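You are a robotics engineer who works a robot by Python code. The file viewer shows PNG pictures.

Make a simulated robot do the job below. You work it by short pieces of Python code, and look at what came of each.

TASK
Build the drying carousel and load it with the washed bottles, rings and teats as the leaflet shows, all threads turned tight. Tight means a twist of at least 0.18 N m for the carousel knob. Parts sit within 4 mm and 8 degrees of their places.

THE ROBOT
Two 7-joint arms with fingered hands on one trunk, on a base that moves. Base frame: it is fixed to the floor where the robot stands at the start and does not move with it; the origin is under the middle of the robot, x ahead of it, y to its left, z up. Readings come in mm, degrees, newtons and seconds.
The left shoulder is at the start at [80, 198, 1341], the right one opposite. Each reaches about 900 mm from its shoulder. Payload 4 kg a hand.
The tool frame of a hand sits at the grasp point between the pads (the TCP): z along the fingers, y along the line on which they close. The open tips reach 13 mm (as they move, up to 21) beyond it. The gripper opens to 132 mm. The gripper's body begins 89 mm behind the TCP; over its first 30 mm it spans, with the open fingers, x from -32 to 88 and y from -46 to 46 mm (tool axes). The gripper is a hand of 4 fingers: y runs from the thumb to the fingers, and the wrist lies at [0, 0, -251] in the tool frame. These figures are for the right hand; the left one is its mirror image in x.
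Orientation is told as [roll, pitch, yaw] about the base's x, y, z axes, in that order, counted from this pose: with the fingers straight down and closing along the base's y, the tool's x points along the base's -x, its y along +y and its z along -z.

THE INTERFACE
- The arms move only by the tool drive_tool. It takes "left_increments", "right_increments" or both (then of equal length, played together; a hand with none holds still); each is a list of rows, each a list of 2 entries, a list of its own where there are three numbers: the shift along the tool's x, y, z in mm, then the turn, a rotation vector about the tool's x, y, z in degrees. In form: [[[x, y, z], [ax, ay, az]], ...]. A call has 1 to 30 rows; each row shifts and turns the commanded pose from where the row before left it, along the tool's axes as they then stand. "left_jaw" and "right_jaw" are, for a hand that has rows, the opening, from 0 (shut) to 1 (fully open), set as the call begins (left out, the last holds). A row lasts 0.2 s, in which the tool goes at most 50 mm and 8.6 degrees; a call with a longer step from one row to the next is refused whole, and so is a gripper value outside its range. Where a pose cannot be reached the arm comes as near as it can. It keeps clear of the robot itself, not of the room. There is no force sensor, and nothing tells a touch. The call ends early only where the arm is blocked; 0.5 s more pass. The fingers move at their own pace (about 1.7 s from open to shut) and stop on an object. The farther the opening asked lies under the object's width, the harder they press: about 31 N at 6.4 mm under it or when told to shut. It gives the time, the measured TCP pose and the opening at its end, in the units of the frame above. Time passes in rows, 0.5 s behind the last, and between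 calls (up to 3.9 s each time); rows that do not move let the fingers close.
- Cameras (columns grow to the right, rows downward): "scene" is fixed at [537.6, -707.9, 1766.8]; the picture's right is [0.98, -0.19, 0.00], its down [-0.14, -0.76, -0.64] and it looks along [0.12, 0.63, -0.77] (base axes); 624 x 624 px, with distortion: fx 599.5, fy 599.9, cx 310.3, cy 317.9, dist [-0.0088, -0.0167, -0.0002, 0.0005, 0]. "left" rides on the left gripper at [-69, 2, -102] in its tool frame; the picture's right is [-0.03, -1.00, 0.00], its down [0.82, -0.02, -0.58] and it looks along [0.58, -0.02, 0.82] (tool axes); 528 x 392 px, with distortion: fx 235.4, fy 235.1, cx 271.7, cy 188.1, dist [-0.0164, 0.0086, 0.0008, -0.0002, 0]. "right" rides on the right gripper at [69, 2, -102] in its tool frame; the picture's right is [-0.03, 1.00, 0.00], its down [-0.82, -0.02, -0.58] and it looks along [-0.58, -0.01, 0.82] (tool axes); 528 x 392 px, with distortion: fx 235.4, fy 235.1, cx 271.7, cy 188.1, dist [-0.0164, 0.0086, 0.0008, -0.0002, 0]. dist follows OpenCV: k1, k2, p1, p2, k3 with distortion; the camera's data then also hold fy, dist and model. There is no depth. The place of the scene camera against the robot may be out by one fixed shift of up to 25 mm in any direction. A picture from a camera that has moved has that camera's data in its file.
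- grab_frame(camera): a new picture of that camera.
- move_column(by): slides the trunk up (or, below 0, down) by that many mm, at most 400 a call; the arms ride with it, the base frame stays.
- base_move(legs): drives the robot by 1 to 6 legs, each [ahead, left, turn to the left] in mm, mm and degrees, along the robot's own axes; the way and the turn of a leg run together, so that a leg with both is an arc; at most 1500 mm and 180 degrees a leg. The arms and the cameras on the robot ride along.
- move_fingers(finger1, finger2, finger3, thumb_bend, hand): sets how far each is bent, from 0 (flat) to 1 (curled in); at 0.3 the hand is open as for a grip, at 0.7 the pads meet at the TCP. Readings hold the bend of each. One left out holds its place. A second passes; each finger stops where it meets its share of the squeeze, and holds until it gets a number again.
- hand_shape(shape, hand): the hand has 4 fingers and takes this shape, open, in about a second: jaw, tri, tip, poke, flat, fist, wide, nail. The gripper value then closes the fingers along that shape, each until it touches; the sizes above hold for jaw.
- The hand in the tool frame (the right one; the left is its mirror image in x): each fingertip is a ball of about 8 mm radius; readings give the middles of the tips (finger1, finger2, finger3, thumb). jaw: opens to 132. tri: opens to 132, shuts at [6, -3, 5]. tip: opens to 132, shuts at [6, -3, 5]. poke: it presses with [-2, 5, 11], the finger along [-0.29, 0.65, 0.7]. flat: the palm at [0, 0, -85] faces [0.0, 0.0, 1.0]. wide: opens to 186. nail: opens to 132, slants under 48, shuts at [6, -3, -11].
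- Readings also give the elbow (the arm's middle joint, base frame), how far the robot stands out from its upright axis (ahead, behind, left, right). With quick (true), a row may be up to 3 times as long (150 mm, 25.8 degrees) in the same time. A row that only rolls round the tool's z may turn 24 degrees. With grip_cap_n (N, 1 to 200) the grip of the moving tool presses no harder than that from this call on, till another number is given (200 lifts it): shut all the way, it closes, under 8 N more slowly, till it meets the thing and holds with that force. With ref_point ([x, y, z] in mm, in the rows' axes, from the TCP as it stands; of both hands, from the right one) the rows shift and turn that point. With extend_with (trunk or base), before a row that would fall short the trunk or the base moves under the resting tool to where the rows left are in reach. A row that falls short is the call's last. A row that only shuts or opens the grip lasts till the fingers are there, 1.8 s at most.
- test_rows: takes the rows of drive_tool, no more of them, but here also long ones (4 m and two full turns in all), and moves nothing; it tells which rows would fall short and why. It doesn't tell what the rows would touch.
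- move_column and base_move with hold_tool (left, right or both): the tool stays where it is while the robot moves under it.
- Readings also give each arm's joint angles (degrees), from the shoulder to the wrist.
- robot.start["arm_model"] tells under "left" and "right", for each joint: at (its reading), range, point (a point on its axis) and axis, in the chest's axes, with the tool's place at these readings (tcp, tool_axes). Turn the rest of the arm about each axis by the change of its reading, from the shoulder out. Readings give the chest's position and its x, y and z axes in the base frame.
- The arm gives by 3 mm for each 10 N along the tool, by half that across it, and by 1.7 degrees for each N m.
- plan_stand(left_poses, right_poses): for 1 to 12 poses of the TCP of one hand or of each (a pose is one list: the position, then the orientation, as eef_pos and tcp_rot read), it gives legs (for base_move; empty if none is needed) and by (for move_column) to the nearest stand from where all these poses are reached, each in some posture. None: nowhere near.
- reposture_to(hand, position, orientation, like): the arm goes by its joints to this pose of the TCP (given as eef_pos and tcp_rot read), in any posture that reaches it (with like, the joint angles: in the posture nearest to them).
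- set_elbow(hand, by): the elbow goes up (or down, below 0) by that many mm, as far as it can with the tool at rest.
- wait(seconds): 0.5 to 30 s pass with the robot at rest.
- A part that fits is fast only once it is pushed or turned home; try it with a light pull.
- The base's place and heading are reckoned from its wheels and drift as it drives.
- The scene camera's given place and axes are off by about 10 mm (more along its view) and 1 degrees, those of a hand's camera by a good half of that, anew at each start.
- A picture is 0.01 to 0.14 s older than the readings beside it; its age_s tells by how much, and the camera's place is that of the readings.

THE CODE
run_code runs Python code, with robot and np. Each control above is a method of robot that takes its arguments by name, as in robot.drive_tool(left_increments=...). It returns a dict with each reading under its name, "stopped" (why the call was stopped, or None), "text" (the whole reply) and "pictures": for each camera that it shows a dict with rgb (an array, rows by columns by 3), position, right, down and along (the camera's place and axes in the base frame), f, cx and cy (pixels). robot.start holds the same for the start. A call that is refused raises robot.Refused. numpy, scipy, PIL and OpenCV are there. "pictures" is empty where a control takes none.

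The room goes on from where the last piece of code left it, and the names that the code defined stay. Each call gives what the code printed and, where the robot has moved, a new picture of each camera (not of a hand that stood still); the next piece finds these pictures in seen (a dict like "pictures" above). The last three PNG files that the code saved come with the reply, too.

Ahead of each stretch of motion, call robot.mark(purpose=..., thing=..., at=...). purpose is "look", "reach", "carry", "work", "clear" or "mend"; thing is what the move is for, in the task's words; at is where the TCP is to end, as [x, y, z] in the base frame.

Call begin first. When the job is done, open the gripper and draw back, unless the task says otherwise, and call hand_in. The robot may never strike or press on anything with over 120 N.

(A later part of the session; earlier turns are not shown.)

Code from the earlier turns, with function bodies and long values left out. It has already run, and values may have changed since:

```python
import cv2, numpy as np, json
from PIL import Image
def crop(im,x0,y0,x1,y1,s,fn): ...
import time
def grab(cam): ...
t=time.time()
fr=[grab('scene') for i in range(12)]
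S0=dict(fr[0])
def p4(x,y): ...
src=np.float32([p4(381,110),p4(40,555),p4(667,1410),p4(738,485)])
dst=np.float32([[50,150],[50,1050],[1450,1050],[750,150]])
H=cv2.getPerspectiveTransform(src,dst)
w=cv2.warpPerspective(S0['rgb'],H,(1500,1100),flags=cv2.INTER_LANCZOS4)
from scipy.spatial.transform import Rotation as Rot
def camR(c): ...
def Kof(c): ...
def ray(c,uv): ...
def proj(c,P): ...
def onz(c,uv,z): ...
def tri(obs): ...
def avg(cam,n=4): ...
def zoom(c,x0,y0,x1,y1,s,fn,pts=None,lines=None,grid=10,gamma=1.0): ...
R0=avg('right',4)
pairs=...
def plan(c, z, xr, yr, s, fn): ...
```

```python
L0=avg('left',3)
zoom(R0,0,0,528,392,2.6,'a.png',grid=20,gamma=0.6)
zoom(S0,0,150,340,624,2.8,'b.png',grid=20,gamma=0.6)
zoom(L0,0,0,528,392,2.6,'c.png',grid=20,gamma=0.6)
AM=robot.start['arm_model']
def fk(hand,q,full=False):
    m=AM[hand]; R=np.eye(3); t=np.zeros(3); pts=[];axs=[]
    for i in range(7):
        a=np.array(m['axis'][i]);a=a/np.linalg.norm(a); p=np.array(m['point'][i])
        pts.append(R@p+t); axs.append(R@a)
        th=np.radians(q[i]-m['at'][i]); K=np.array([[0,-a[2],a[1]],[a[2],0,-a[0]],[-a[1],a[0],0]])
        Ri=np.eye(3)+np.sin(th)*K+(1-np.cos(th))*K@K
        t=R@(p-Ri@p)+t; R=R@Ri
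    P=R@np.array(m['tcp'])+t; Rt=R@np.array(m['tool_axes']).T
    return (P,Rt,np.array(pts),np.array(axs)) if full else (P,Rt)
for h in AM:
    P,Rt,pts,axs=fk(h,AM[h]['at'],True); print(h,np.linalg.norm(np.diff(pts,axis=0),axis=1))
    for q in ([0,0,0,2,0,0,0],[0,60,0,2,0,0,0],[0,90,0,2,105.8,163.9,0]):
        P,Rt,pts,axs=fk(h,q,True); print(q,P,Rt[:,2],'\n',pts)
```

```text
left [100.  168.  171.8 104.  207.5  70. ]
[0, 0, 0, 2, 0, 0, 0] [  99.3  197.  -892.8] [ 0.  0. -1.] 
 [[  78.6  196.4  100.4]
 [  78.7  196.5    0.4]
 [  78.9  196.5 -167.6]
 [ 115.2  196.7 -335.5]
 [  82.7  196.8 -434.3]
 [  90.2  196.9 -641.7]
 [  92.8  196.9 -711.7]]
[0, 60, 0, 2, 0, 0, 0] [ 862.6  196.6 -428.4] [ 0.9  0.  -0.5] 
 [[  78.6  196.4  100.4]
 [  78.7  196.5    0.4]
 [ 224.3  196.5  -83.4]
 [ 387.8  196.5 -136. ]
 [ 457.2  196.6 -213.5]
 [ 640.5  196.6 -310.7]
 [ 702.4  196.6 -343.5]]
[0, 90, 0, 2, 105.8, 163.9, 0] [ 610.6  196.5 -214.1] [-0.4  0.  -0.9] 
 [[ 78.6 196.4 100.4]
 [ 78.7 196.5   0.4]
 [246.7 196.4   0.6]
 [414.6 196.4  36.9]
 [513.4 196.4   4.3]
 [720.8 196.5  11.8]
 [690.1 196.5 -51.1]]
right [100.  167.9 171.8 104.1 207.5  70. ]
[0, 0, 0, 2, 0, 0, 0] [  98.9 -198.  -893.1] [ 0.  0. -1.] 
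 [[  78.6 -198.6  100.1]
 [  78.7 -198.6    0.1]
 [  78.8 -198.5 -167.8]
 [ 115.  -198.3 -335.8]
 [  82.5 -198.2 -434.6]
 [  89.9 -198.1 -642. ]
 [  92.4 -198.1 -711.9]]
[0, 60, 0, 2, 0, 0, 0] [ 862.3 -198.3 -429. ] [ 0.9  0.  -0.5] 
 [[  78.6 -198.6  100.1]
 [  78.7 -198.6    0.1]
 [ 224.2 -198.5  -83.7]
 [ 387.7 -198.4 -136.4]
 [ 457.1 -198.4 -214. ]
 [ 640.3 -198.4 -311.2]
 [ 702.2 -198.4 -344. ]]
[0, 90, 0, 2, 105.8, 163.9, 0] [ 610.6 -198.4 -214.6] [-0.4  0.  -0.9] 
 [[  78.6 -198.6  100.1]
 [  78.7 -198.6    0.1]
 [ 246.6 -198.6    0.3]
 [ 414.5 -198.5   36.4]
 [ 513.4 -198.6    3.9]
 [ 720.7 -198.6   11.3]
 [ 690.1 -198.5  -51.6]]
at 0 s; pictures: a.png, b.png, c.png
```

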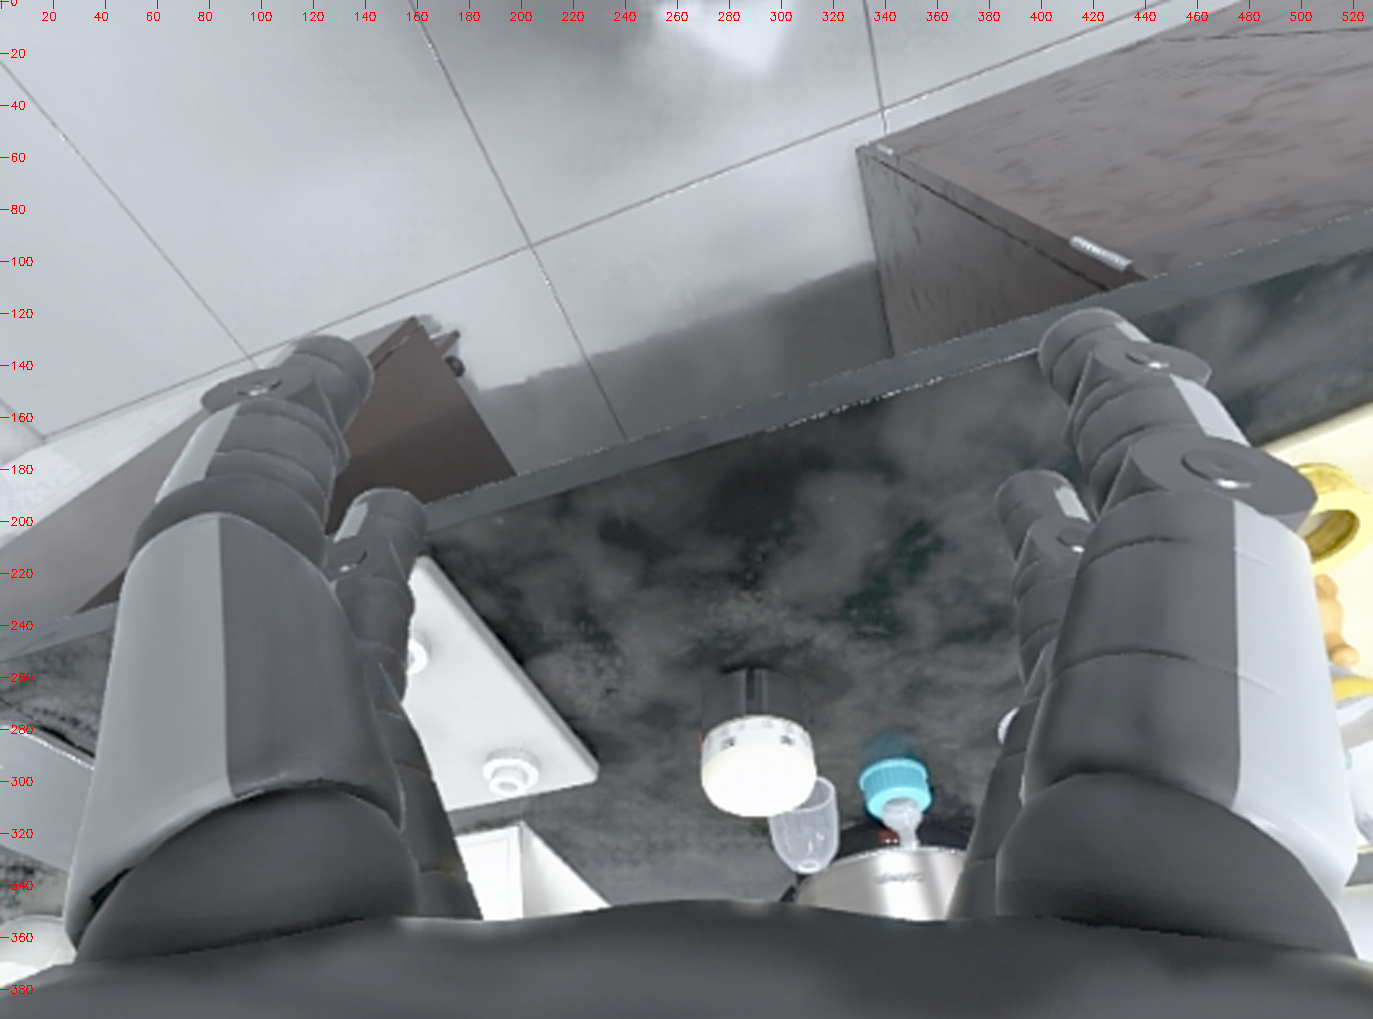

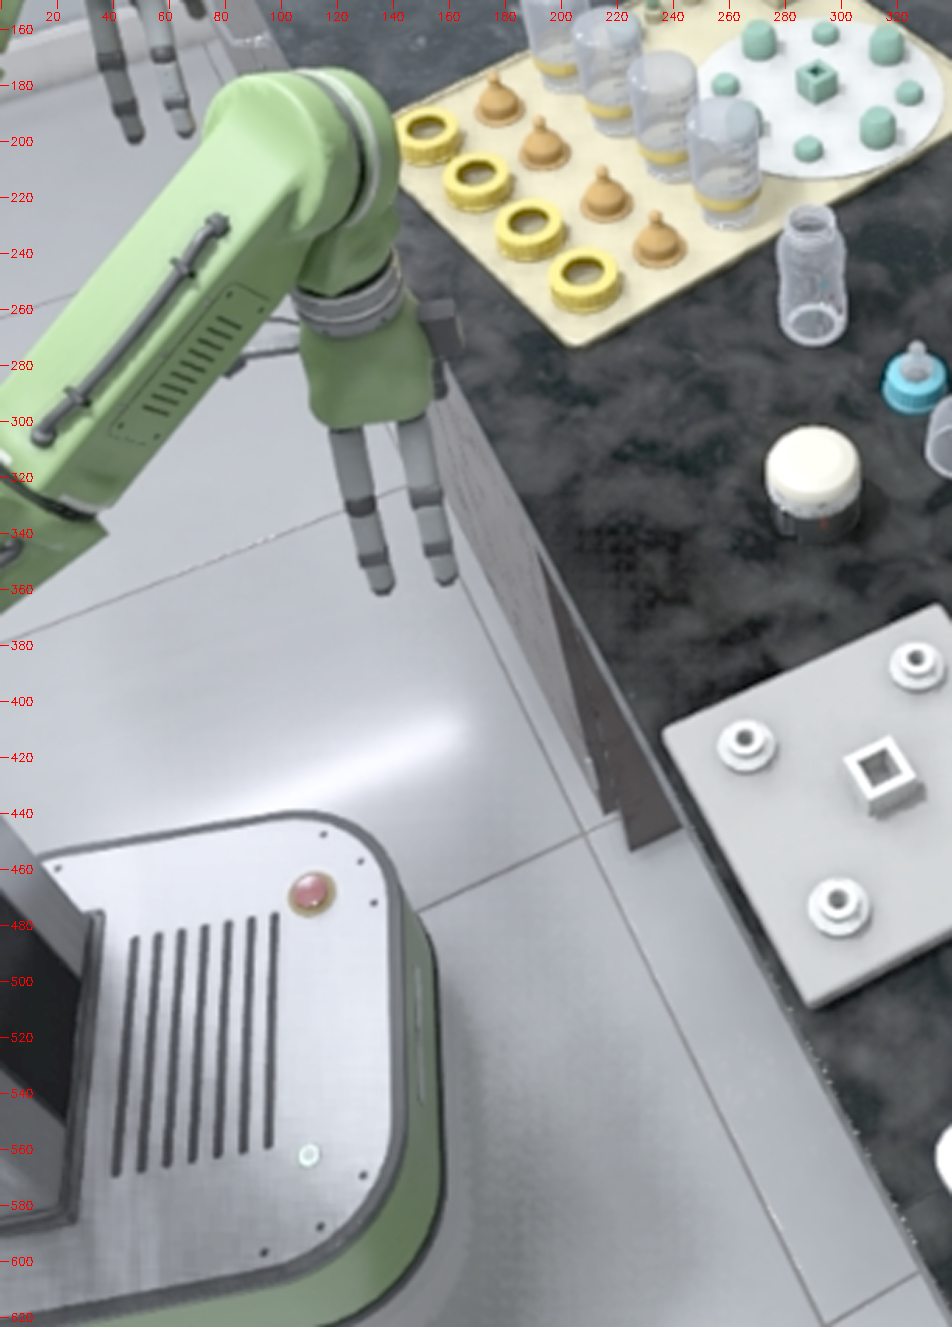

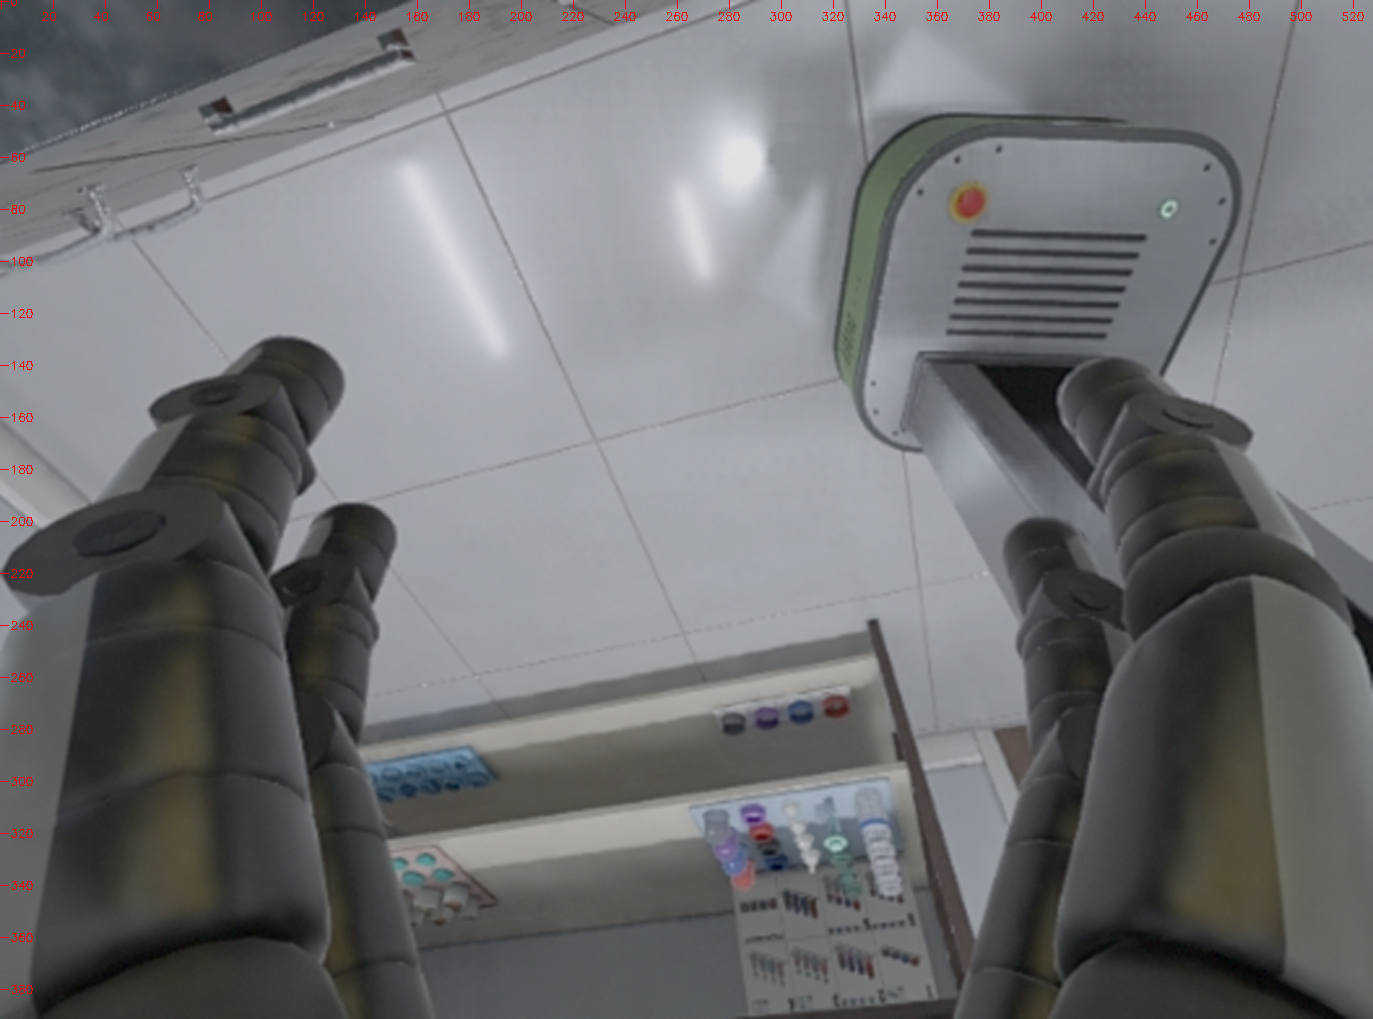

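```python
a17=np.radians(17); U=np.array([np.cos(a17),np.sin(a17),0]);V=np.array([-np.sin(a17),np.cos(a17),0])
uvf=lambda P:np.array([P@U,P@V,P[2]])
print('left cab corner',tri([(R0,np.array([329,56.])),(S0,np.array([215,440.]))]))
for z in (0,100):
    print(z,'Lcab',uvf(onz(R0,[329,56],z)),'Rcab',uvf(onz(R0,[159,122],z)),uvf(onz(S0,[215,440],z)),uvf(onz(S0,[225,453],z)))
print('edge',uvf(onz(R0,[200,203],850)),uvf(onz(R0,[390,137],850)),uvf(onz(S0,[283,510],850)),uvf(onz(S0,[160,285],850)))
print('estop',tri([(L0,np.array([372,77.])),(S0,np.array([111,468.]))]))
print('green',tri([(L0,np.array([449,80.])),(S0,np.array([110,562.]))]))
print('colcorner',tri([(L0,np.array([352,135.])),(S0,np.array([37,475.]))]))
print('base front',onz(S0,[157,520],60),onz(L0,[390,45],60),'side',onz(L0,[322,120],60))
def k5(x,y): return np.array([125+(x+.5)/5-.5,70+(y+.5)/5-.5])
Z=853
items={'peg1':(541,428,8),'peg2':(608,395,8),'peg3':(674,362,8),'peg4':(735,332,8),'post':(766,380,15),'disc':(835,565,5),
'b1':(385,535,0),'b2':(477,610,0),'b3':(573,690,0),'b4':(677,775,0),'t1':(267,593,0),'t2':(347,670,0),'t3':(458,762,0),'t4':(553,843,0),
'r1':(143,657,0),'r2':(230,738,0),'r3':(323,825,0),'r4':(420,915,0),'knob':(490,452,20)}
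for k,(x,y,dz) in items.items():
    P=onz(S0,k5(x,y),Z+dz); print(k,P,uvf(P))
for k,p in {'sFL':(326.7,384.6),'sNL':(265.5,413),'sNR':(298.6,470.5),'sFR':(362.3,437.7)}.items():
    P=onz(S0,p,882); print(k,P,uvf(P))
def height(c,top,P):
    d=ray(c,top); o=c['position']; t=((P[:2]-o[:2])@d[:2])/(d[:2]@d[:2]); return o+t*d
print('peg top',height(S0,k5(529,298),onz(S0,k5(541,428),861)))
print('post top',height(S0,k5(751,82),onz(S0,k5(766,380),868)))
print('bottle top',height(S0,k5(667,618),onz(S0,k5(677,775),853)))
print('teat top',height(S0,k5(546,783),onz(S0,k5(553,843),853)))
print('kettle',onz(S0,[384,262],870), height(S0,[396,195],onz(S0,[384,262],870)))
```

```text
left cab corner (array([418.9, 203.7, 143.7]), [array([-0.2, -0.6]), array([ 0.5, -0.4])])
0 Lcab [485.7  97.2   0. ] Rcab [ 502.3 -717.9    0. ] [471.6 152.    0. ] [482.7  93.4   0. ]
100 Lcab [469.3  80.2 100. ] Rcab [ 484.4 -660.   100. ] [462.3  96.2 100. ] [472.8  40.9 100. ]
edge [ 459.9 -237.7  850. ] [443.4   0.7 850. ] [ 441.2 -486.3  850. ] [425.6  66.3 850. ]
estop (array([137.3, 118.7, 234. ]), [array([-0.1,  1. ]), array([ 1.2, -0.2])])
green (array([ 138.7, -140.9,  238.9]), [array([-0. ,  0.2]), array([ 0.3, -0.1])])
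colcorner (array([-68.9, 138.6, 226.7]), [array([ 0. , -0.1]), array([-0.1, -0. ])])
base front [223.1  22.   60. ] [224.2  11.6  60. ] side [-69.9 225.8  60. ]
peg1 [583.7 597.9 861. ] [733.  401.1 861. ]
peg2 [620.6 619.9 861. ] [774.7 411.4 861. ]
peg3 [657.8 642.6 861. ] [817.  422.2 861. ]
peg4 [693.  663.6 861. ] [856.7 432.  861. ]
post [701.2 607.5 868. ] [848.2 376.  868. ]
disc [712.7 463.7 858. ] [817.1 235.1 858. ]
b1 [499.2 535.1 853. ] [633.8 365.8 853. ]
b2 [538.6 468.1 853. ] [651.9 290.2 853. ]
b3 [577.5 400.5 853. ] [669.3 214.2 853. ]
b4 [617.5 332.4 853. ] [687.7 137.3 853. ]
t1 [439.7 500.2 853. ] [566.8 349.8 853. ]
t2 [474.2 434.9 853. ] [580.7 277.3 853. ]
t3 [520.1 359.9 853. ] [602.6 192.1 853. ]
t4 [557.1 297.7 853. ] [619.8 121.8 853. ]
r1 [379.6 462.7 853. ] [498.3 331.4 853. ]
r2 [418.  396.2 853. ] [515.6 256.7 853. ]
r3 [456.8 328.7 853. ] [533.  180.8 853. ]
r4 [495.1 262.7 853. ] [550.3 106.4 853. ]
knob [556.1 565.3 873. ] [697.1 378.  873. ]
sFL [ 674.3 -139.4  882. ] [ 604.1 -330.5  882. ]
sNL [ 560.6 -176.3  882. ] [ 484.6 -332.5  882. ]
sNR [ 597.7 -290.   882. ] [ 486.8 -452.   882. ]
sFR [ 710.8 -252.3  882. ] [ 606.  -449.1  882. ]
peg top [585.2 597.8 935.9]
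post top [ 700.8  607.6 1031.6]
bottle top [618.9 332.3 942.4]
teat top [557.4 297.7 888.3]
kettle [857.4 147.4 870. ] [ 862.8  145.3 1048.1]
at 0 s; pictures: none, as the robot has not moved
```

```python
m=AM['left']
print(fk('left',[0,0,0,2,0,0,0],True)[3].round(3).tolist())
# planar model
def planar(q2,q3,q4):
    P,Rt,pts,axs=fk('left',[0,q2,q3,q4,0,0,0],True); return pts,axs
for q in [(0,0,2),(30,0,2),(0,30,2),(0,0,32)]:
    pts,axs=planar(*q); print(q,pts[5],pts[3],axs[4])
p0,a0=planar(0,0,2)
sh=p0[1]; l1=p0[2]-p0[1]; l2=p0[3]-p0[2]; l3=p0[5]-p0[3]
c=lambda v:complex(v[0],v[2])
q2,q3,q4=np.meshgrid(np.radians(np.arange(-64,122,1.5)),np.radians(np.arange(-24,94,1.5)),np.radians(np.arange(4,146,1.5)),indexing='ij')
E=c(l1)*np.exp(1j*q2)+c(l2)*np.exp(1j*(q2+q3)); W=E+c(l3)*np.exp(1j*(q2+q3+q4-np.radians(2)))
pit=np.degrees(q2+q3+q4-np.radians(2))-90+np.degrees(np.arctan2(abs(a0[4][0]),abs(a0[4][2])))
print('start pitch',-50.5+89.8+78.8-2-90+np.degrees(np.arctan2(abs(a0[4][0]),abs(a0[4][2]))))
ok=pit<27
for dz in range(-340,161,30):
    s=ok&(abs(W.imag-dz)<4)&(W.real>0)
    print(dz,W.real[s].min().round(),W.real[s].max().round())
```

```text
[[-0.001, -0.001, 1.0], [-0.0, -1.0, -0.001], [-0.0, -1.0, -0.001], [-0.0, -1.0, -0.001], [-0.036, -0.001, 0.999], [-0.018, -0.866, 0.499], [-0.036, -0.001, 0.999]]
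(0, 0, 2) [  90.2  196.9 -641.7] [ 115.2  196.7 -335.5] [-0. -0.  1.]
(30, 0, 2) [ 409.7  196.8 -549.9] [ 278.2  196.7 -272.3] [-0.5 -0.   0.8]
(0, 30, 2) [ 325.7  196.8 -572.6] [ 194.3  196.7 -294.9] [-0.5 -0.   0.8]
(0, 0, 32) [ 246.6  196.9 -613.2] [ 115.2  196.7 -335.5] [-0.5 -0.   0.8]
start pitch 28.15352271412044
-340 1.0 552.0
-310 0.0 570.0
-280 4.0 584.0
-250 24.0 598.0
-220 50.0 610.0
-190 67.0 619.0
-160 81.0 628.0
-130 207.0 635.0
-100 253.0 640.0
-70 408.0 643.0
-40 441.0 646.0
-10 464.0 647.0
20 482.0 647.0
50 515.0 645.0
80 554.0 642.0
110 578.0 638.0
140 593.0 632.0
at 0 s; pictures: none, as the robot has not moved
```

```python
zoom(S0,280,0,624,260,4,'a.png',grid=20,gamma=0.6)
def onu(c,uv,u):
    d=ray(c,uv);o=c['position'];return o+d*(u-o@U)/(d@U)
print('wall',uvf(onz(S0,[280,72],850)),uvf(onz(S0,[370,160],850)))
for u in (650,700,750,800):
    print(u,uvf(onu(S0,[390,0],u)),uvf(onu(S0,[623,150],u)))
P=onz(S0,[290,265],850);print('spare bottle',P,height(S0,[289.5,228],P))
print(robot.plan_stand(left_poses=[[684,679,931,0,0,121],[701,608,980,0,0,121],[711,-252,940,0,0,121],[552,-160,940,0,0,121],[617,332,925,0,0,121]]))
```

```text
wall [1030.5  741.5  850. ] [1039.9  234.2  850. ]
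650 [ 650.  -343.5 1524.2] [ 650.  -629.5 1532.5]
700 [ 700.  -271.9 1488.8] [ 700.  -599.7 1498.3]
750 [ 750.  -200.4 1453.5] [ 750.  -569.8 1464.2]
800 [ 800.  -128.8 1418.1] [ 800. -540. 1430.]
spare bottle [663.8 195.1 850. ] [665.5 194.9 955.1]
{'stopped': None, 'text': 'legs: None\nby: None', 'legs': None, 'by': None, 'pictures': {}}
at 0 s; pictures: scene, a.png
```

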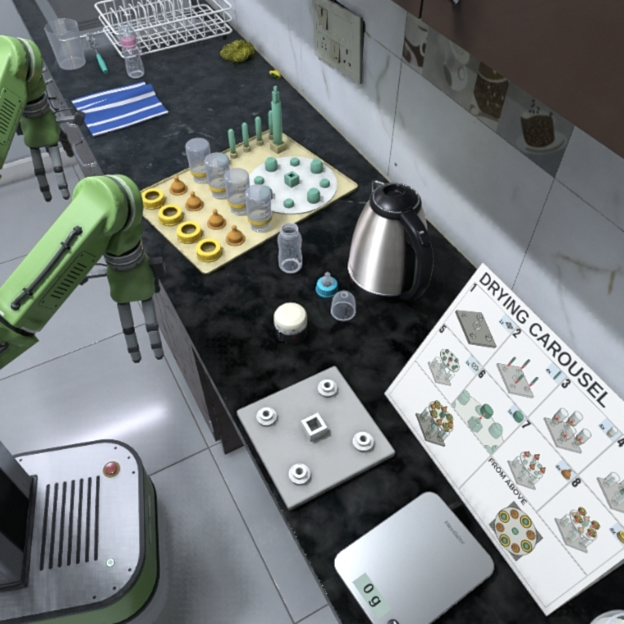

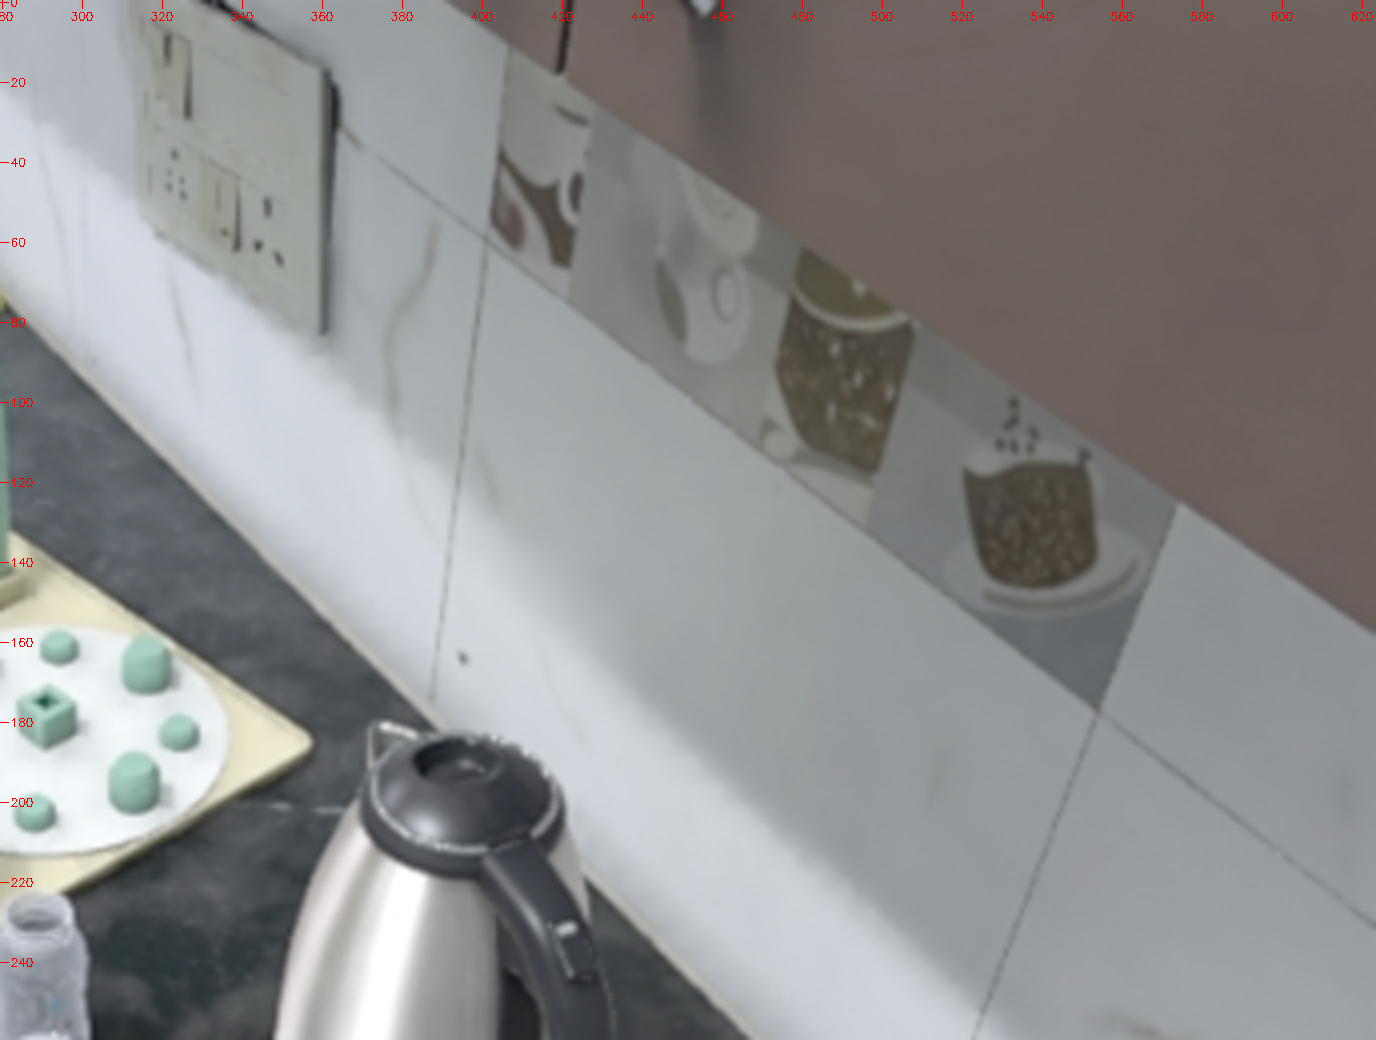

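```python
R00=np.diag([-1.,1,-1])
def Rof(rpy): return Rot.from_euler('xyz',rpy,degrees=True).as_matrix()@R00
def Rz(a): return Rot.from_euler('z',a,degrees=True).as_matrix()
LAST=robot.start
def meas(h,r=None):
    r=r or LAST
    return np.array(r[h+'_eef_pos'],float),Rof(r[h+'_tcp_rot'])
CMD={'left':[np.array([211.7,458.5,985.8]),0.0,np.zeros(2)],'right':[np.array([389.1,5.2,986.3]),0.0,np.zeros(2)]}
def Rcmd(yaw,tilt): return Rot.from_rotvec([tilt[0],tilt[1],0],degrees=True).as_matrix()@Rz(yaw)@R00
def mkpath(h,wps,acc=22.,n=None):
    """wps: list of dict(p=,yaw=,tilt=,v=,r=) ; v mm/row on the way to it, r blend radius at it"""
    s=CMD[h]; Q=[np.r_[s[0],s[1],s[2]]]; vs=[];rs=[0]
    for w in wps:
        q=Q[-1].copy()
        if 'p' in w: q[:3]=w['p']
        if 'd' in w: q[:3]+=w['d']
        if 'yaw' in w: q[3]=w['yaw']
        if 'tilt' in w: q[4:]=w['tilt']
        Q.append(q); vs.append(w.get('v',46)); rs.append(w.get('r',25))
    rs[-1]=0; Q=np.array(Q)
    dist=lambda a,b:max(np.linalg.norm(b[:3]-a[:3]),np.linalg.norm(b[3:]-a[3:])*46/8.2,1e-6)
    L=[dist(Q[i],Q[i+1]) for i in range(len(Q)-1)]
    D=[Q[0]];VM=[vs[0]]
    for i in range(len(L)):
        f0=min(rs[i]/L[i],.5); f1=min(rs[i+1]/L[i],.5)
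        a=Q[i]+(Q[i+1]-Q[i])*f0; b=Q[i+1]-(Q[i+1]-Q[i])*f1
        for t in np.linspace(0,1,int(L[i]*2)+3)[1:]: D.append(a+(b-a)*t); VM.append(vs[i])
        if i<len(L)-1 and rs[i+1]>0:
            c=Q[i+1]+(Q[i+2]-Q[i+1])*min(rs[i+1]/L[i+1],.5)
            for t in np.linspace(0,1,60)[1:]: D.append((1-t)**2*b+2*t*(1-t)*Q[i+1]+t*t*c); VM.append(vs[i]+(vs[i+1]-vs[i])*t)
    D=np.array(D);v=np.array(VM,float); ds=np.array([dist(D[i],D[i+1]) for i in range(len(D)-1)])
    v[0]=min(v[0],4);v[-1]=min(v[-1],3)
    for i in range(1,len(v)): v[i]=min(v[i],np.sqrt(v[i-1]**2+2*acc*ds[i-1]))
    for i in range(len(v)-2,-1,-1): v[i]=min(v[i],np.sqrt(v[i+1]**2+2*acc*ds[i]))
    T=np.r_[0,np.cumsum(2*ds/(v[1:]+v[:-1]))]; N=max(n or 1,int(np.ceil(T[-1]-1e-6)))
    tt=np.linspace(0,T[-1],N+1)
    return np.array([np.interp(tt,T,D[:,k]) for k in range(6)]).T
def rows_of(PP):
    out=[]
    for a,b in zip(PP[:-1],PP[1:]):
        Ra=Rcmd(a[3],a[4:]);Rb=Rcmd(b[3],b[4:])
        out.append([(Ra.T@(b[:3]-a[:3])).round(4).tolist(),Rot.from_matrix(Ra.T@Rb).as_rotvec(degrees=True).round(4).tolist()])
    return out
LOG=[]
def show(r,hs=('left',)):
    for h in hs:
        p,R=meas(h,r); e=Rot.from_matrix(R@Rcmd(*CMD[h][1:]).T).as_rotvec(degrees=True)
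        print(h,'t',r['time'],'pos',p,'rot',r[h+'_tcp_rot'],'err',p-CMD[h][0],e,'w',r[h+'_grip_width'],'q',r[h+'_joint angles'],'elb',r[h+'_elbow'])
    print('  chest',r['chest position'],'stopped',r['stopped'])
def note(r):
    global LAST; LAST=r; LOG.append(r); return r
def go(left=None,right=None,test=False,pad=0,acc=22.,**kw):
    W={h:w for h,w in (('left',left),('right',right)) if w}
    PP={h:mkpath(h,w,acc) for h,w in W.items()}; N=max(len(p)-1 for p in PP.values())
    PP={h:mkpath(h,w,acc,N) for h,w in W.items()}
    RR={h:rows_of(p)+[[[0,0,0],[0,0,0]]]*pad for h,p in PP.items()}; N+=pad
    if test:
        k=int(np.ceil(N/30)); RT={h:rows_of(np.vstack([p[:-1:k],p[-1:]])) for h,p in PP.items()}
        r=robot.test_rows(**{h+'_increments':x for h,x in RT.items()}); print(N,'rows;',r['text']); return PP
    nc=int(np.ceil(N/30)); cuts=np.linspace(0,N,nc+1).round().astype(int)
    for a,b in zip(cuts[:-1],cuts[1:]):
        r=note(robot.drive_tool(**{h+'_increments':x[a:b] for h,x in RR.items()},**(kw if a==0 else {})))
        for h,p in PP.items():
            q=p[min(b,len(p)-1)]; CMD[h]=[q[:3].copy(),q[3],q[4:].copy()]
        if r['stopped']: print(r['text']); break
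    print(N,'rows',end='; '); show(r,tuple(W))
    if r['stopped']: raise RuntimeError('stopped')
    return r
sr=np.array([80,-198.])
def arc(az,r,z): return [sr[0]+r*np.cos(np.radians(az)),sr[1]+r*np.sin(np.radians(az)),z]
wr=[dict(p=arc(-5,370,986),yaw=20,r=120),dict(p=arc(-45,360,980),yaw=40,r=120),dict(p=arc(-84,325,970),yaw=62)]
wl=[dict(p=[130,540,1000],yaw=-150)]
PP=go(left=wl,right=wr,test=True)
```

```text
21 rows; every row is in reach
left fingertips at the last pose, as now bent (base frame): [[151.0, 465.0, 995.0], [182.0, 483.0, 995.0], [108.0, 612.0, 995.0], [77.0, 594.0, 995.0]]
right fingertips at the last pose, as now bent (base frame): [[39.0, -504.0, 966.0], [56.0, -472.0, 966.0], [186.0, -542.0, 966.0], [169.0, -573.0, 966.0]]
at 0 s; pictures: scene
```

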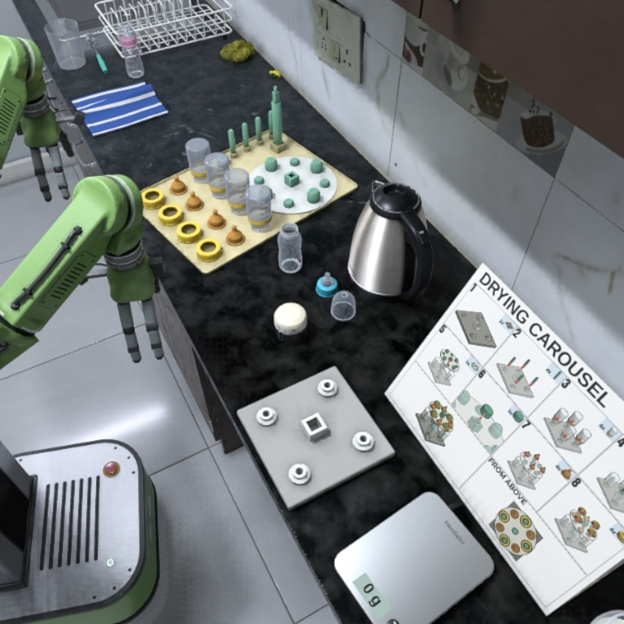

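```python
robot.mark(purpose='reach',thing='first peg (right arm out of the way)',at=[575,613,931])
r=go(left=[dict(p=[185,495,992],yaw=-65)],right=[dict(p=arc(5,365,986),yaw=12,r=80),dict(p=arc(-15,365,984),yaw=24)])
VIEWS={}
def snap(name,cams=('left',),n=3):
    out=[]
    for cam in cams:
        c=avg(cam,n); c['cam']=cam; c['read']=LAST; VIEWS[name+'_'+cam[0]]=c; out.append(c)
    return out
for c,cam,rd in ((S0,'scene',robot.start),(R0,'right',robot.start),(L0,'left',robot.start)):
    c['cam']=cam;c['read']=rd;VIEWS['0_'+cam[0]]=c
snap('1',('left','right','scene'))
zoom(VIEWS['1_r'],130,170,410,370,5,'a.png')
```

```text
10 rows; left t 3.1 pos [183.4 494.  994.3] rot [-0.3, 0.2, -65.2] err [-1.6 -1.   2.3] [ 0.1  0.4 -0.2] w 132.0 q [70.8, -47.4, 96.2, 68.8, 107.1, 162.3, 61.3] elb [90.1, 223.3, 1135.2]
right t 3.1 pos [ 431.9 -293.6  985.2] rot [0.2, -0.1, 24.0] err [-0.7 -1.1  1.2] [ 0.2 -0.   0. ] w 131.7 q [15.7, -33.1, 93.0, 55.2, 114.5, 154.4, -15.0] elb [148.9, -215.8, 1137.1]
  chest [0.3, 0.1, 1333.8] stopped None
at 3 s; pictures: scene, right, left, a.png
```

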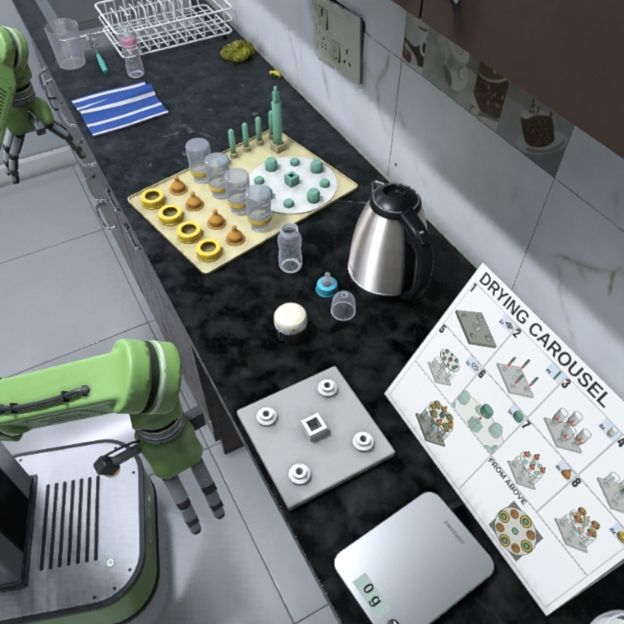

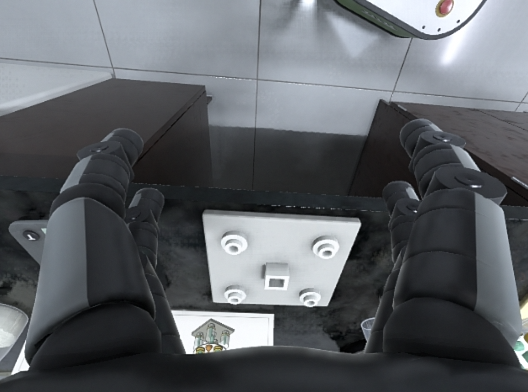

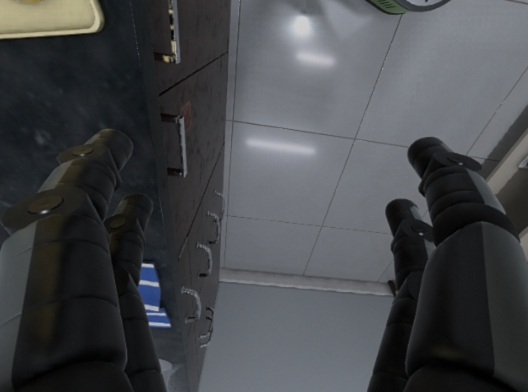

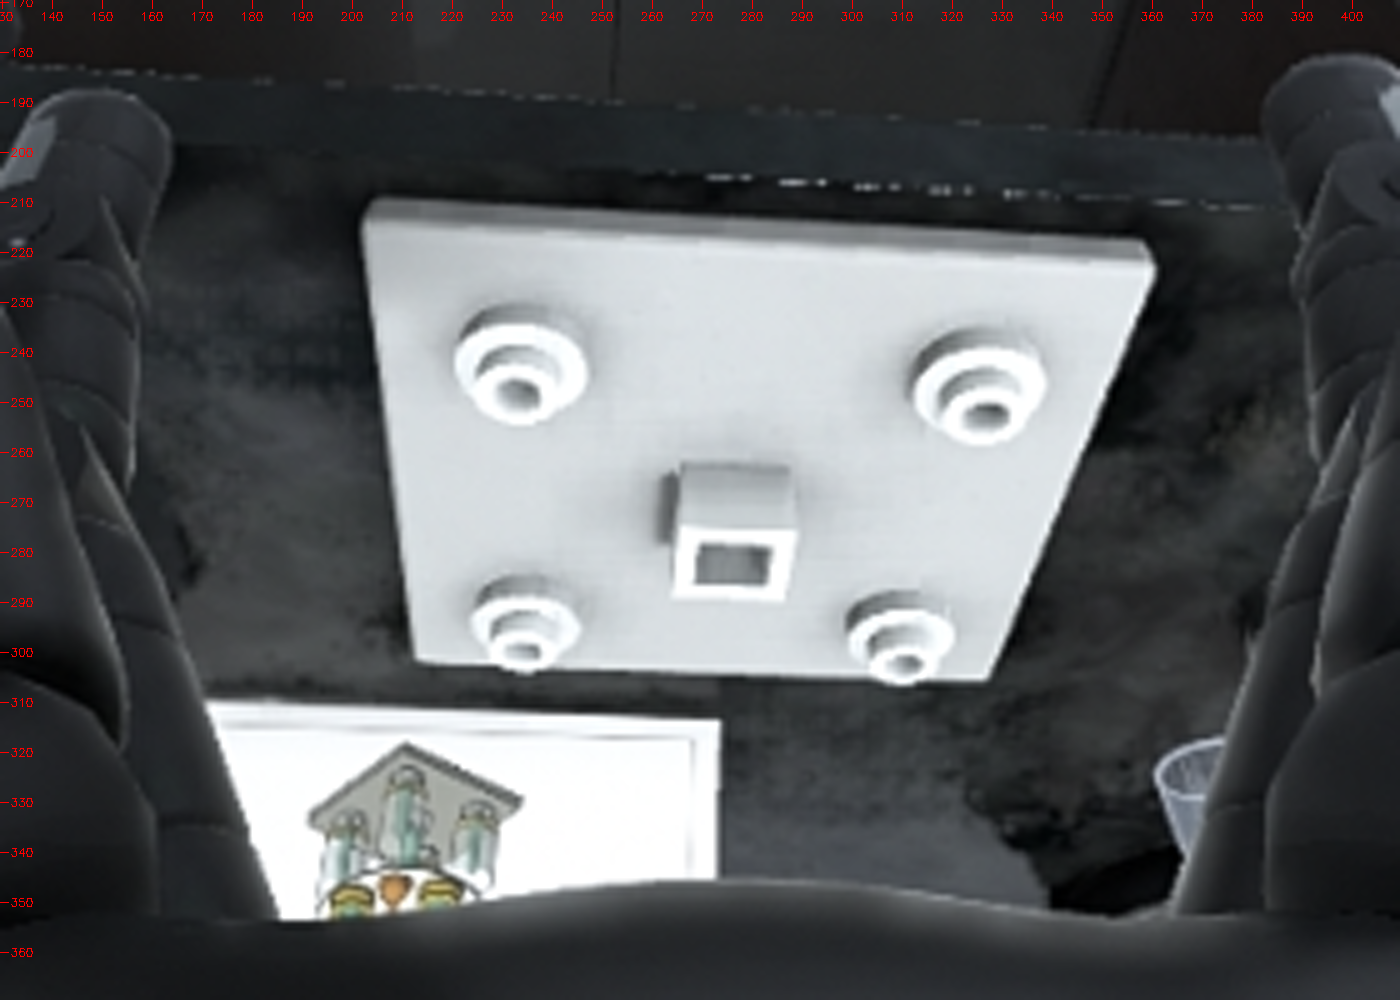

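```python
print(LAST['text'])
for cam in ('left','right'):
    c=VIEWS['1_'+cam[0]]; p,R=meas(cam)
    print(cam,c['position'],LAST['pictures'][cam]['position'],R.T@(c['position']-p),(R.T@camR(c)).round(4).tolist())
    c=VIEWS['0_'+cam[0]]; p,R=meas(cam,robot.start); print(R.T@(c['position']-p),(R.T@camR(c)).round(4).tolist())
zoom(VIEWS['1_r'],150,0,500,200,4,'a.png',gamma=0.5)
zoom(VIEWS['0_r'],300,0,528,150,5,'b.png',gamma=0.6)
```

```text
time: 3.1
left_eef_pos: [183.4, 494.0, 994.3]
left_tcp_rot: [-0.3, 0.2, -65.2]
left_grip_width: 132.0
left_shape: jaw
left_bend: [0.3, 0.3, 0.3, 0.3]
left_fingertips: [[-18.2, 73.8, 4.1], [18.0, 74.1, 5.5], [17.8, -73.7, 4.9], [-18.0, -73.9, 5.7]]
left_joint angles: [70.8, -47.4, 96.2, 68.8, 107.1, 162.3, 61.3]
left_elbow: [90.1, 223.3, 1135.2]
right_eef_pos: [431.9, -293.6, 985.2]
right_tcp_rot: [0.2, -0.1, 24.0]
right_grip_width: 131.7
right_shape: jaw
right_bend: [0.3, 0.3, 0.3, 0.3]
right_fingertips: [[18.0, 73.8, 5.2], [-18.2, 74.0, 3.6], [-17.5, -74.7, 5.4], [18.0, -74.3, 5.1]]
right_joint angles: [15.7, -33.1, 93.0, 55.2, 114.5, 154.4, -15.0]
right_elbow: [148.9, -215.8, 1137.1]
left joints allow a turn about the tool's z of: [230.0, -110.0]
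right joints allow a turn about the tool's z of: [190.0, -160.0]
trunk travel left (down, up): [-750.0, 90.0]
robot x, y, heading: [-1.0, 2.3, -0.0]
stands out: [489.0, 275.0, 555.0, 381.0]
chest position: [0.3, 0.1, 1333.8]
chest axes: [[1.0, 0.0, -0.001], [0.0, 1.0, -0.0003], [0.001, 0.0003, 1.0]]
Traceback (most recent call last):
  File "code11", line 4, in <module>
    print(cam,c['position'],LAST['pictures'][cam]['position'],R.T@(c['position']-p),(R.T@camR(c)).round(4).tolist())
                            ~~~~~~~~~~~~~~~~^^^^^
KeyError: 'left'
at 3 s; pictures: none, as the robot has not moved
```

```python
print(LAST['pictures'].keys())
np.set_printoptions(precision=2)
for cam in ('left','right'):
    c=VIEWS['1_'+cam[0]]; p,R=meas(cam)
    print(cam,c['position'],seen[cam]['position'],R.T@(c['position']-p),(R.T@camR(c)).round(4).tolist())
    c=VIEWS['0_'+cam[0]]; p,R=meas(cam,robot.start); print(R.T@(c['position']-p),(R.T@camR(c)).round(4).tolist())
zoom(VIEWS['1_r'],150,0,500,200,4,'a.png',gamma=0.5)
zoom(VIEWS['0_r'],300,0,528,150,5,'b.png',gamma=0.6)
```

```text
dict_keys([])
left [ 213.9  432.6 1097.7] [ 213.9  432.6 1097.7] [ -68.17    1.39 -103.65] [[-0.0272, 0.8168, 0.5763], [-0.9996, -0.0229, -0.0147], [0.0012, -0.5765, 0.8171]]
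[ -69.02    1.42 -102.42] [[-0.0243, 0.8168, 0.5764], [-0.9997, -0.0199, -0.014], [0.0, -0.5766, 0.817]]
right [ 366.3 -321.1 1085.9] [ 366.3 -321.1 1085.9] [  70.94    1.91 -100.82] [[-0.0273, -0.8177, -0.575], [0.9996, -0.0222, -0.0159], [0.0002, -0.5753, 0.818]]
[  69.22    0.62 -102.02] [[-0.0287, -0.8171, -0.5757], [0.9996, -0.023, -0.0172], [0.0008, -0.576, 0.8175]]
at 3 s; pictures: a.png, b.png
```

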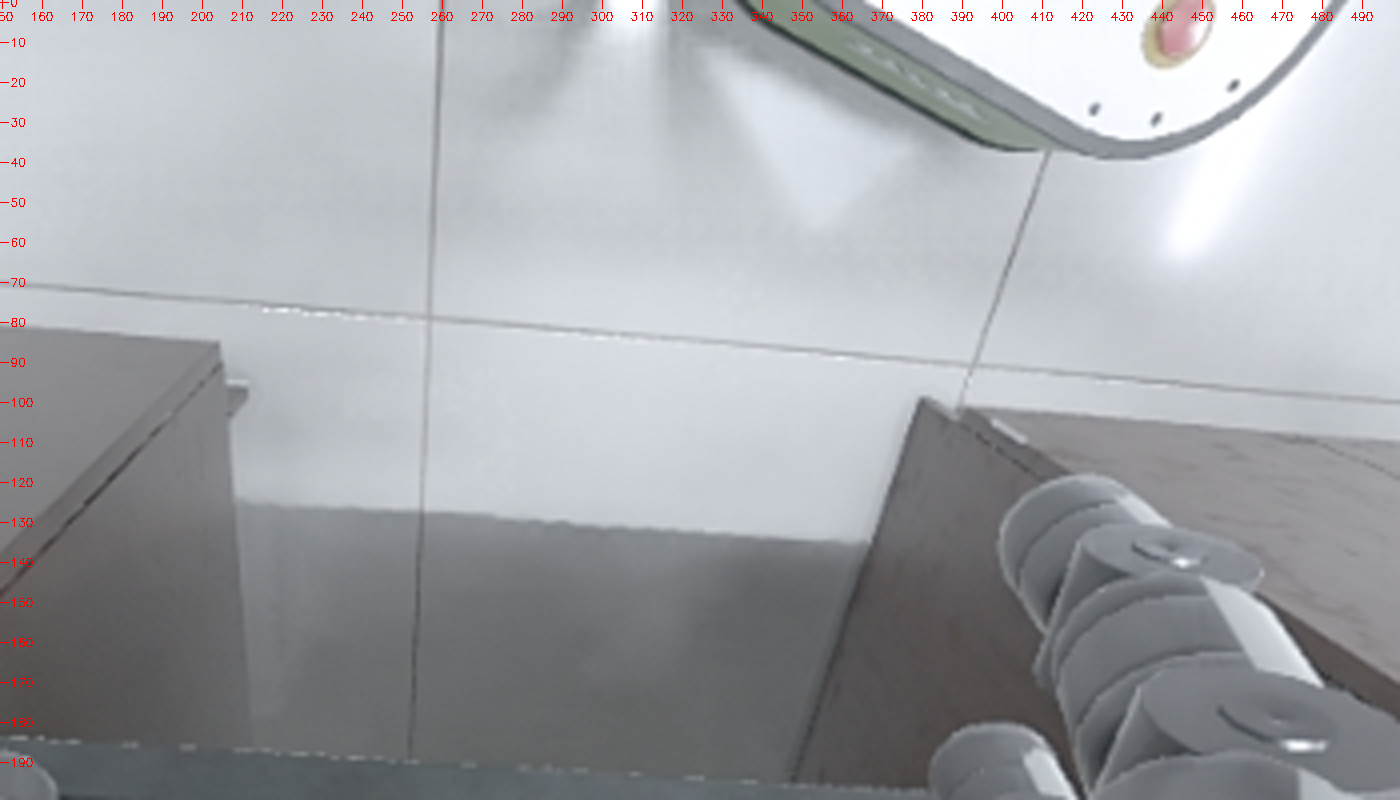

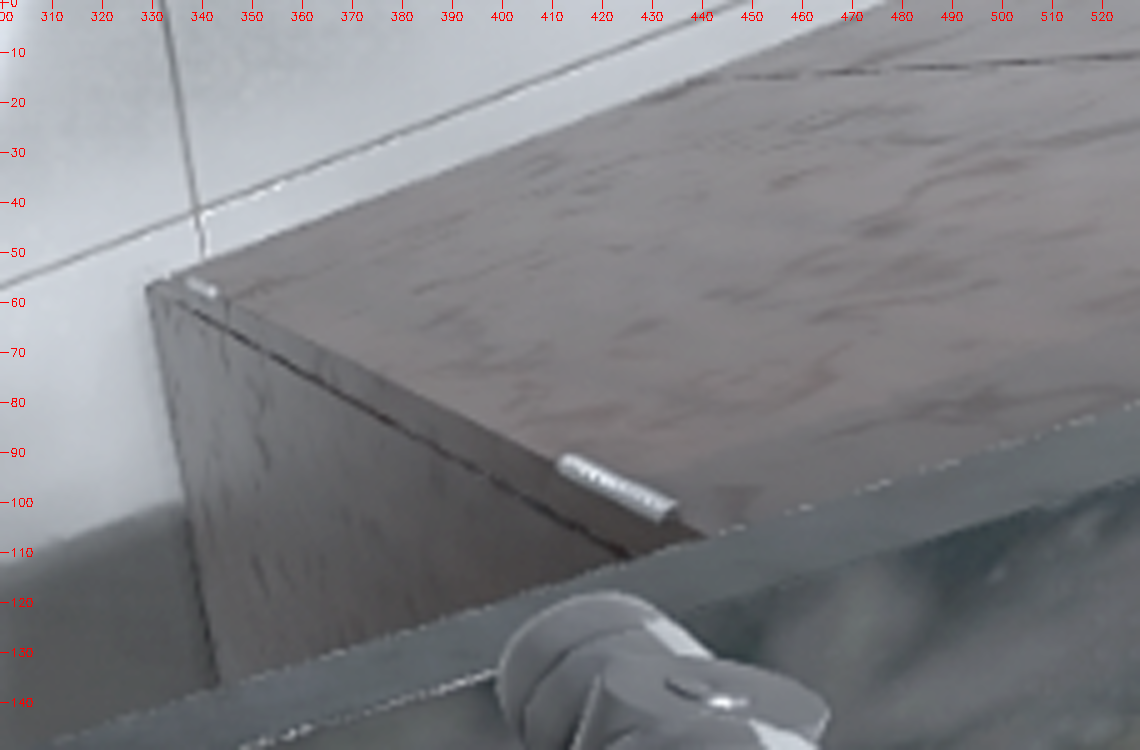

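```python
R1=VIEWS['1_r']
P,e=tri([(R0,np.array([329,57.])),(R1,np.array([380,99.])),(S0,np.array([225,453.]))]);print('panel foot',P,uvf(P),e)
print(onz(R0,[329,57],0),onz(R1,[380,99],0),onz(S0,[225,453],0))
P,e=tri([(R0,np.array([334,54.5])),(R1,np.array([390.5,101.])),(S0,np.array([215,440.]))]);print('door',P,uvf(P),e)
print('Rcab',onz(R1,[211,96],0),uvf(onz(R1,[211,96],0)))
r=robot.grab_frame(camera='left'); print(r.keys()); print(r['text'])
```

```text
panel foot [436.71 233.77   1.24] [485.98  95.87   1.24] [array([-0.3, -0.8]), array([-0.5, -0.2]), array([ 0.6, -1.2])]
[439.63 235.37   0.  ] [436.58 236.85   0.  ] [434.29 230.45   0.  ]
door [418.22 229.42 100.85] [467.02  97.12 100.85] [array([-0.5, -0.8]), array([ 0.2, -0.4]), array([ 1.3, -1. ])]
Rcab [ 712.76 -465.17    0.  ] [ 545.61 -653.23    0.  ]
dict_keys(['stopped', 'text', 'taken', 'pictures'])
taken
at 3 s; pictures: none, as the robot has not moved
```

```python
wrist=np.array(arc(-88,345,1202)); tl=np.array([13.6,-6.3]); tcp=wrist+Rcmd(65,tl)[:,2]*251
wr=[dict(p=arc(-50,350,975),yaw=44,tilt=tl*.4,r=120),dict(p=tcp,yaw=65,tilt=tl)]
wl=[dict(p=[140,545,965],yaw=-160)]
go(left=wl,right=wr,test=True)
r=go(left=wl,right=wr)
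snap('2',('left','right','scene'))
r=note(robot.move_column(by=75)); 
for h in CMD: CMD[h][0][2]+=75
show(r,('left','right')); print(r['stands out'],r['trunk travel left (down, up)'])
snap('3',('left','right'));
```

```text
14 rows; right hand would fall short: row 10, 11, 12, 13 (row 10: joint 3, 6 at its end (1 is at the shoulder); short by 12.0 mm and 1.0 degrees; the last pose is in reach with the trunk moved by 50.0 mm; with extend_with the robot looks for a place from which the rows are in reach)
left fingertips at the last pose, as now bent (base frame): [[148.0, 468.0, 961.0], [182.0, 480.0, 961.0], [131.0, 619.0, 961.0], [97.0, 607.0, 961.0]]
right fingertips at the last pose, as now bent (base frame): [[44.0, -469.0, 951.0], [59.0, -437.0, 960.0], [193.0, -500.0, 960.0], [178.0, -531.0, 951.0]]
14 rows; left t 5.7 pos [150.2 530.6 973. ] rot [0.0, -0.3, -136.3] err [ 10.2 -14.4   8. ] [-0.16  0.26 23.7 ] w 132.0 q [78.0, -39.4, 92.6, 62.1, 113.7, 155.0, -10.6] elb [90.0, 246.3, 1128.0]
right t 5.7 pos [ 222.2 -476.1  966.8] rot [1.7, -9.6, 53.3] err [102.87   7.79   7.26] [ -3.8    4.16 -11.33] w 131.7 q [68.7, -42.6, 96.2, 58.3, 112.9, 165.0, -103.9] elb [99.0, -238.4, 1136.1]
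  chest [1.7, 1.0, 1328.1] stopped None
left t 7.2 pos [ 150.4  530.2 1048.3] rot [0.0, -0.3, -136.3] err [ 10.4 -14.8   8.3] [-0.16  0.26 23.7 ] w 132.0 q [78.0, -38.6, 91.0, 63.2, 112.9, 155.9, -11.3] elb [90.9, 248.8, 1196.6]
right t 7.2 pos [ 222.3 -475.6 1042.4] rot [1.7, -9.7, 53.2] err [102.97   8.29   7.86] [ -3.71   4.12 -11.43] w 131.7 q [68.8, -42.7, 96.1, 58.3, 114.0, 163.8, -102.8] elb [94.6, -240.1, 1211.0]
  chest [1.6, -0.4, 1405.8] stopped None
[305.0, 275.0, 609.0, 577.0] [-818.0, 22.0]
at 7 s; pictures: scene, right, left
```

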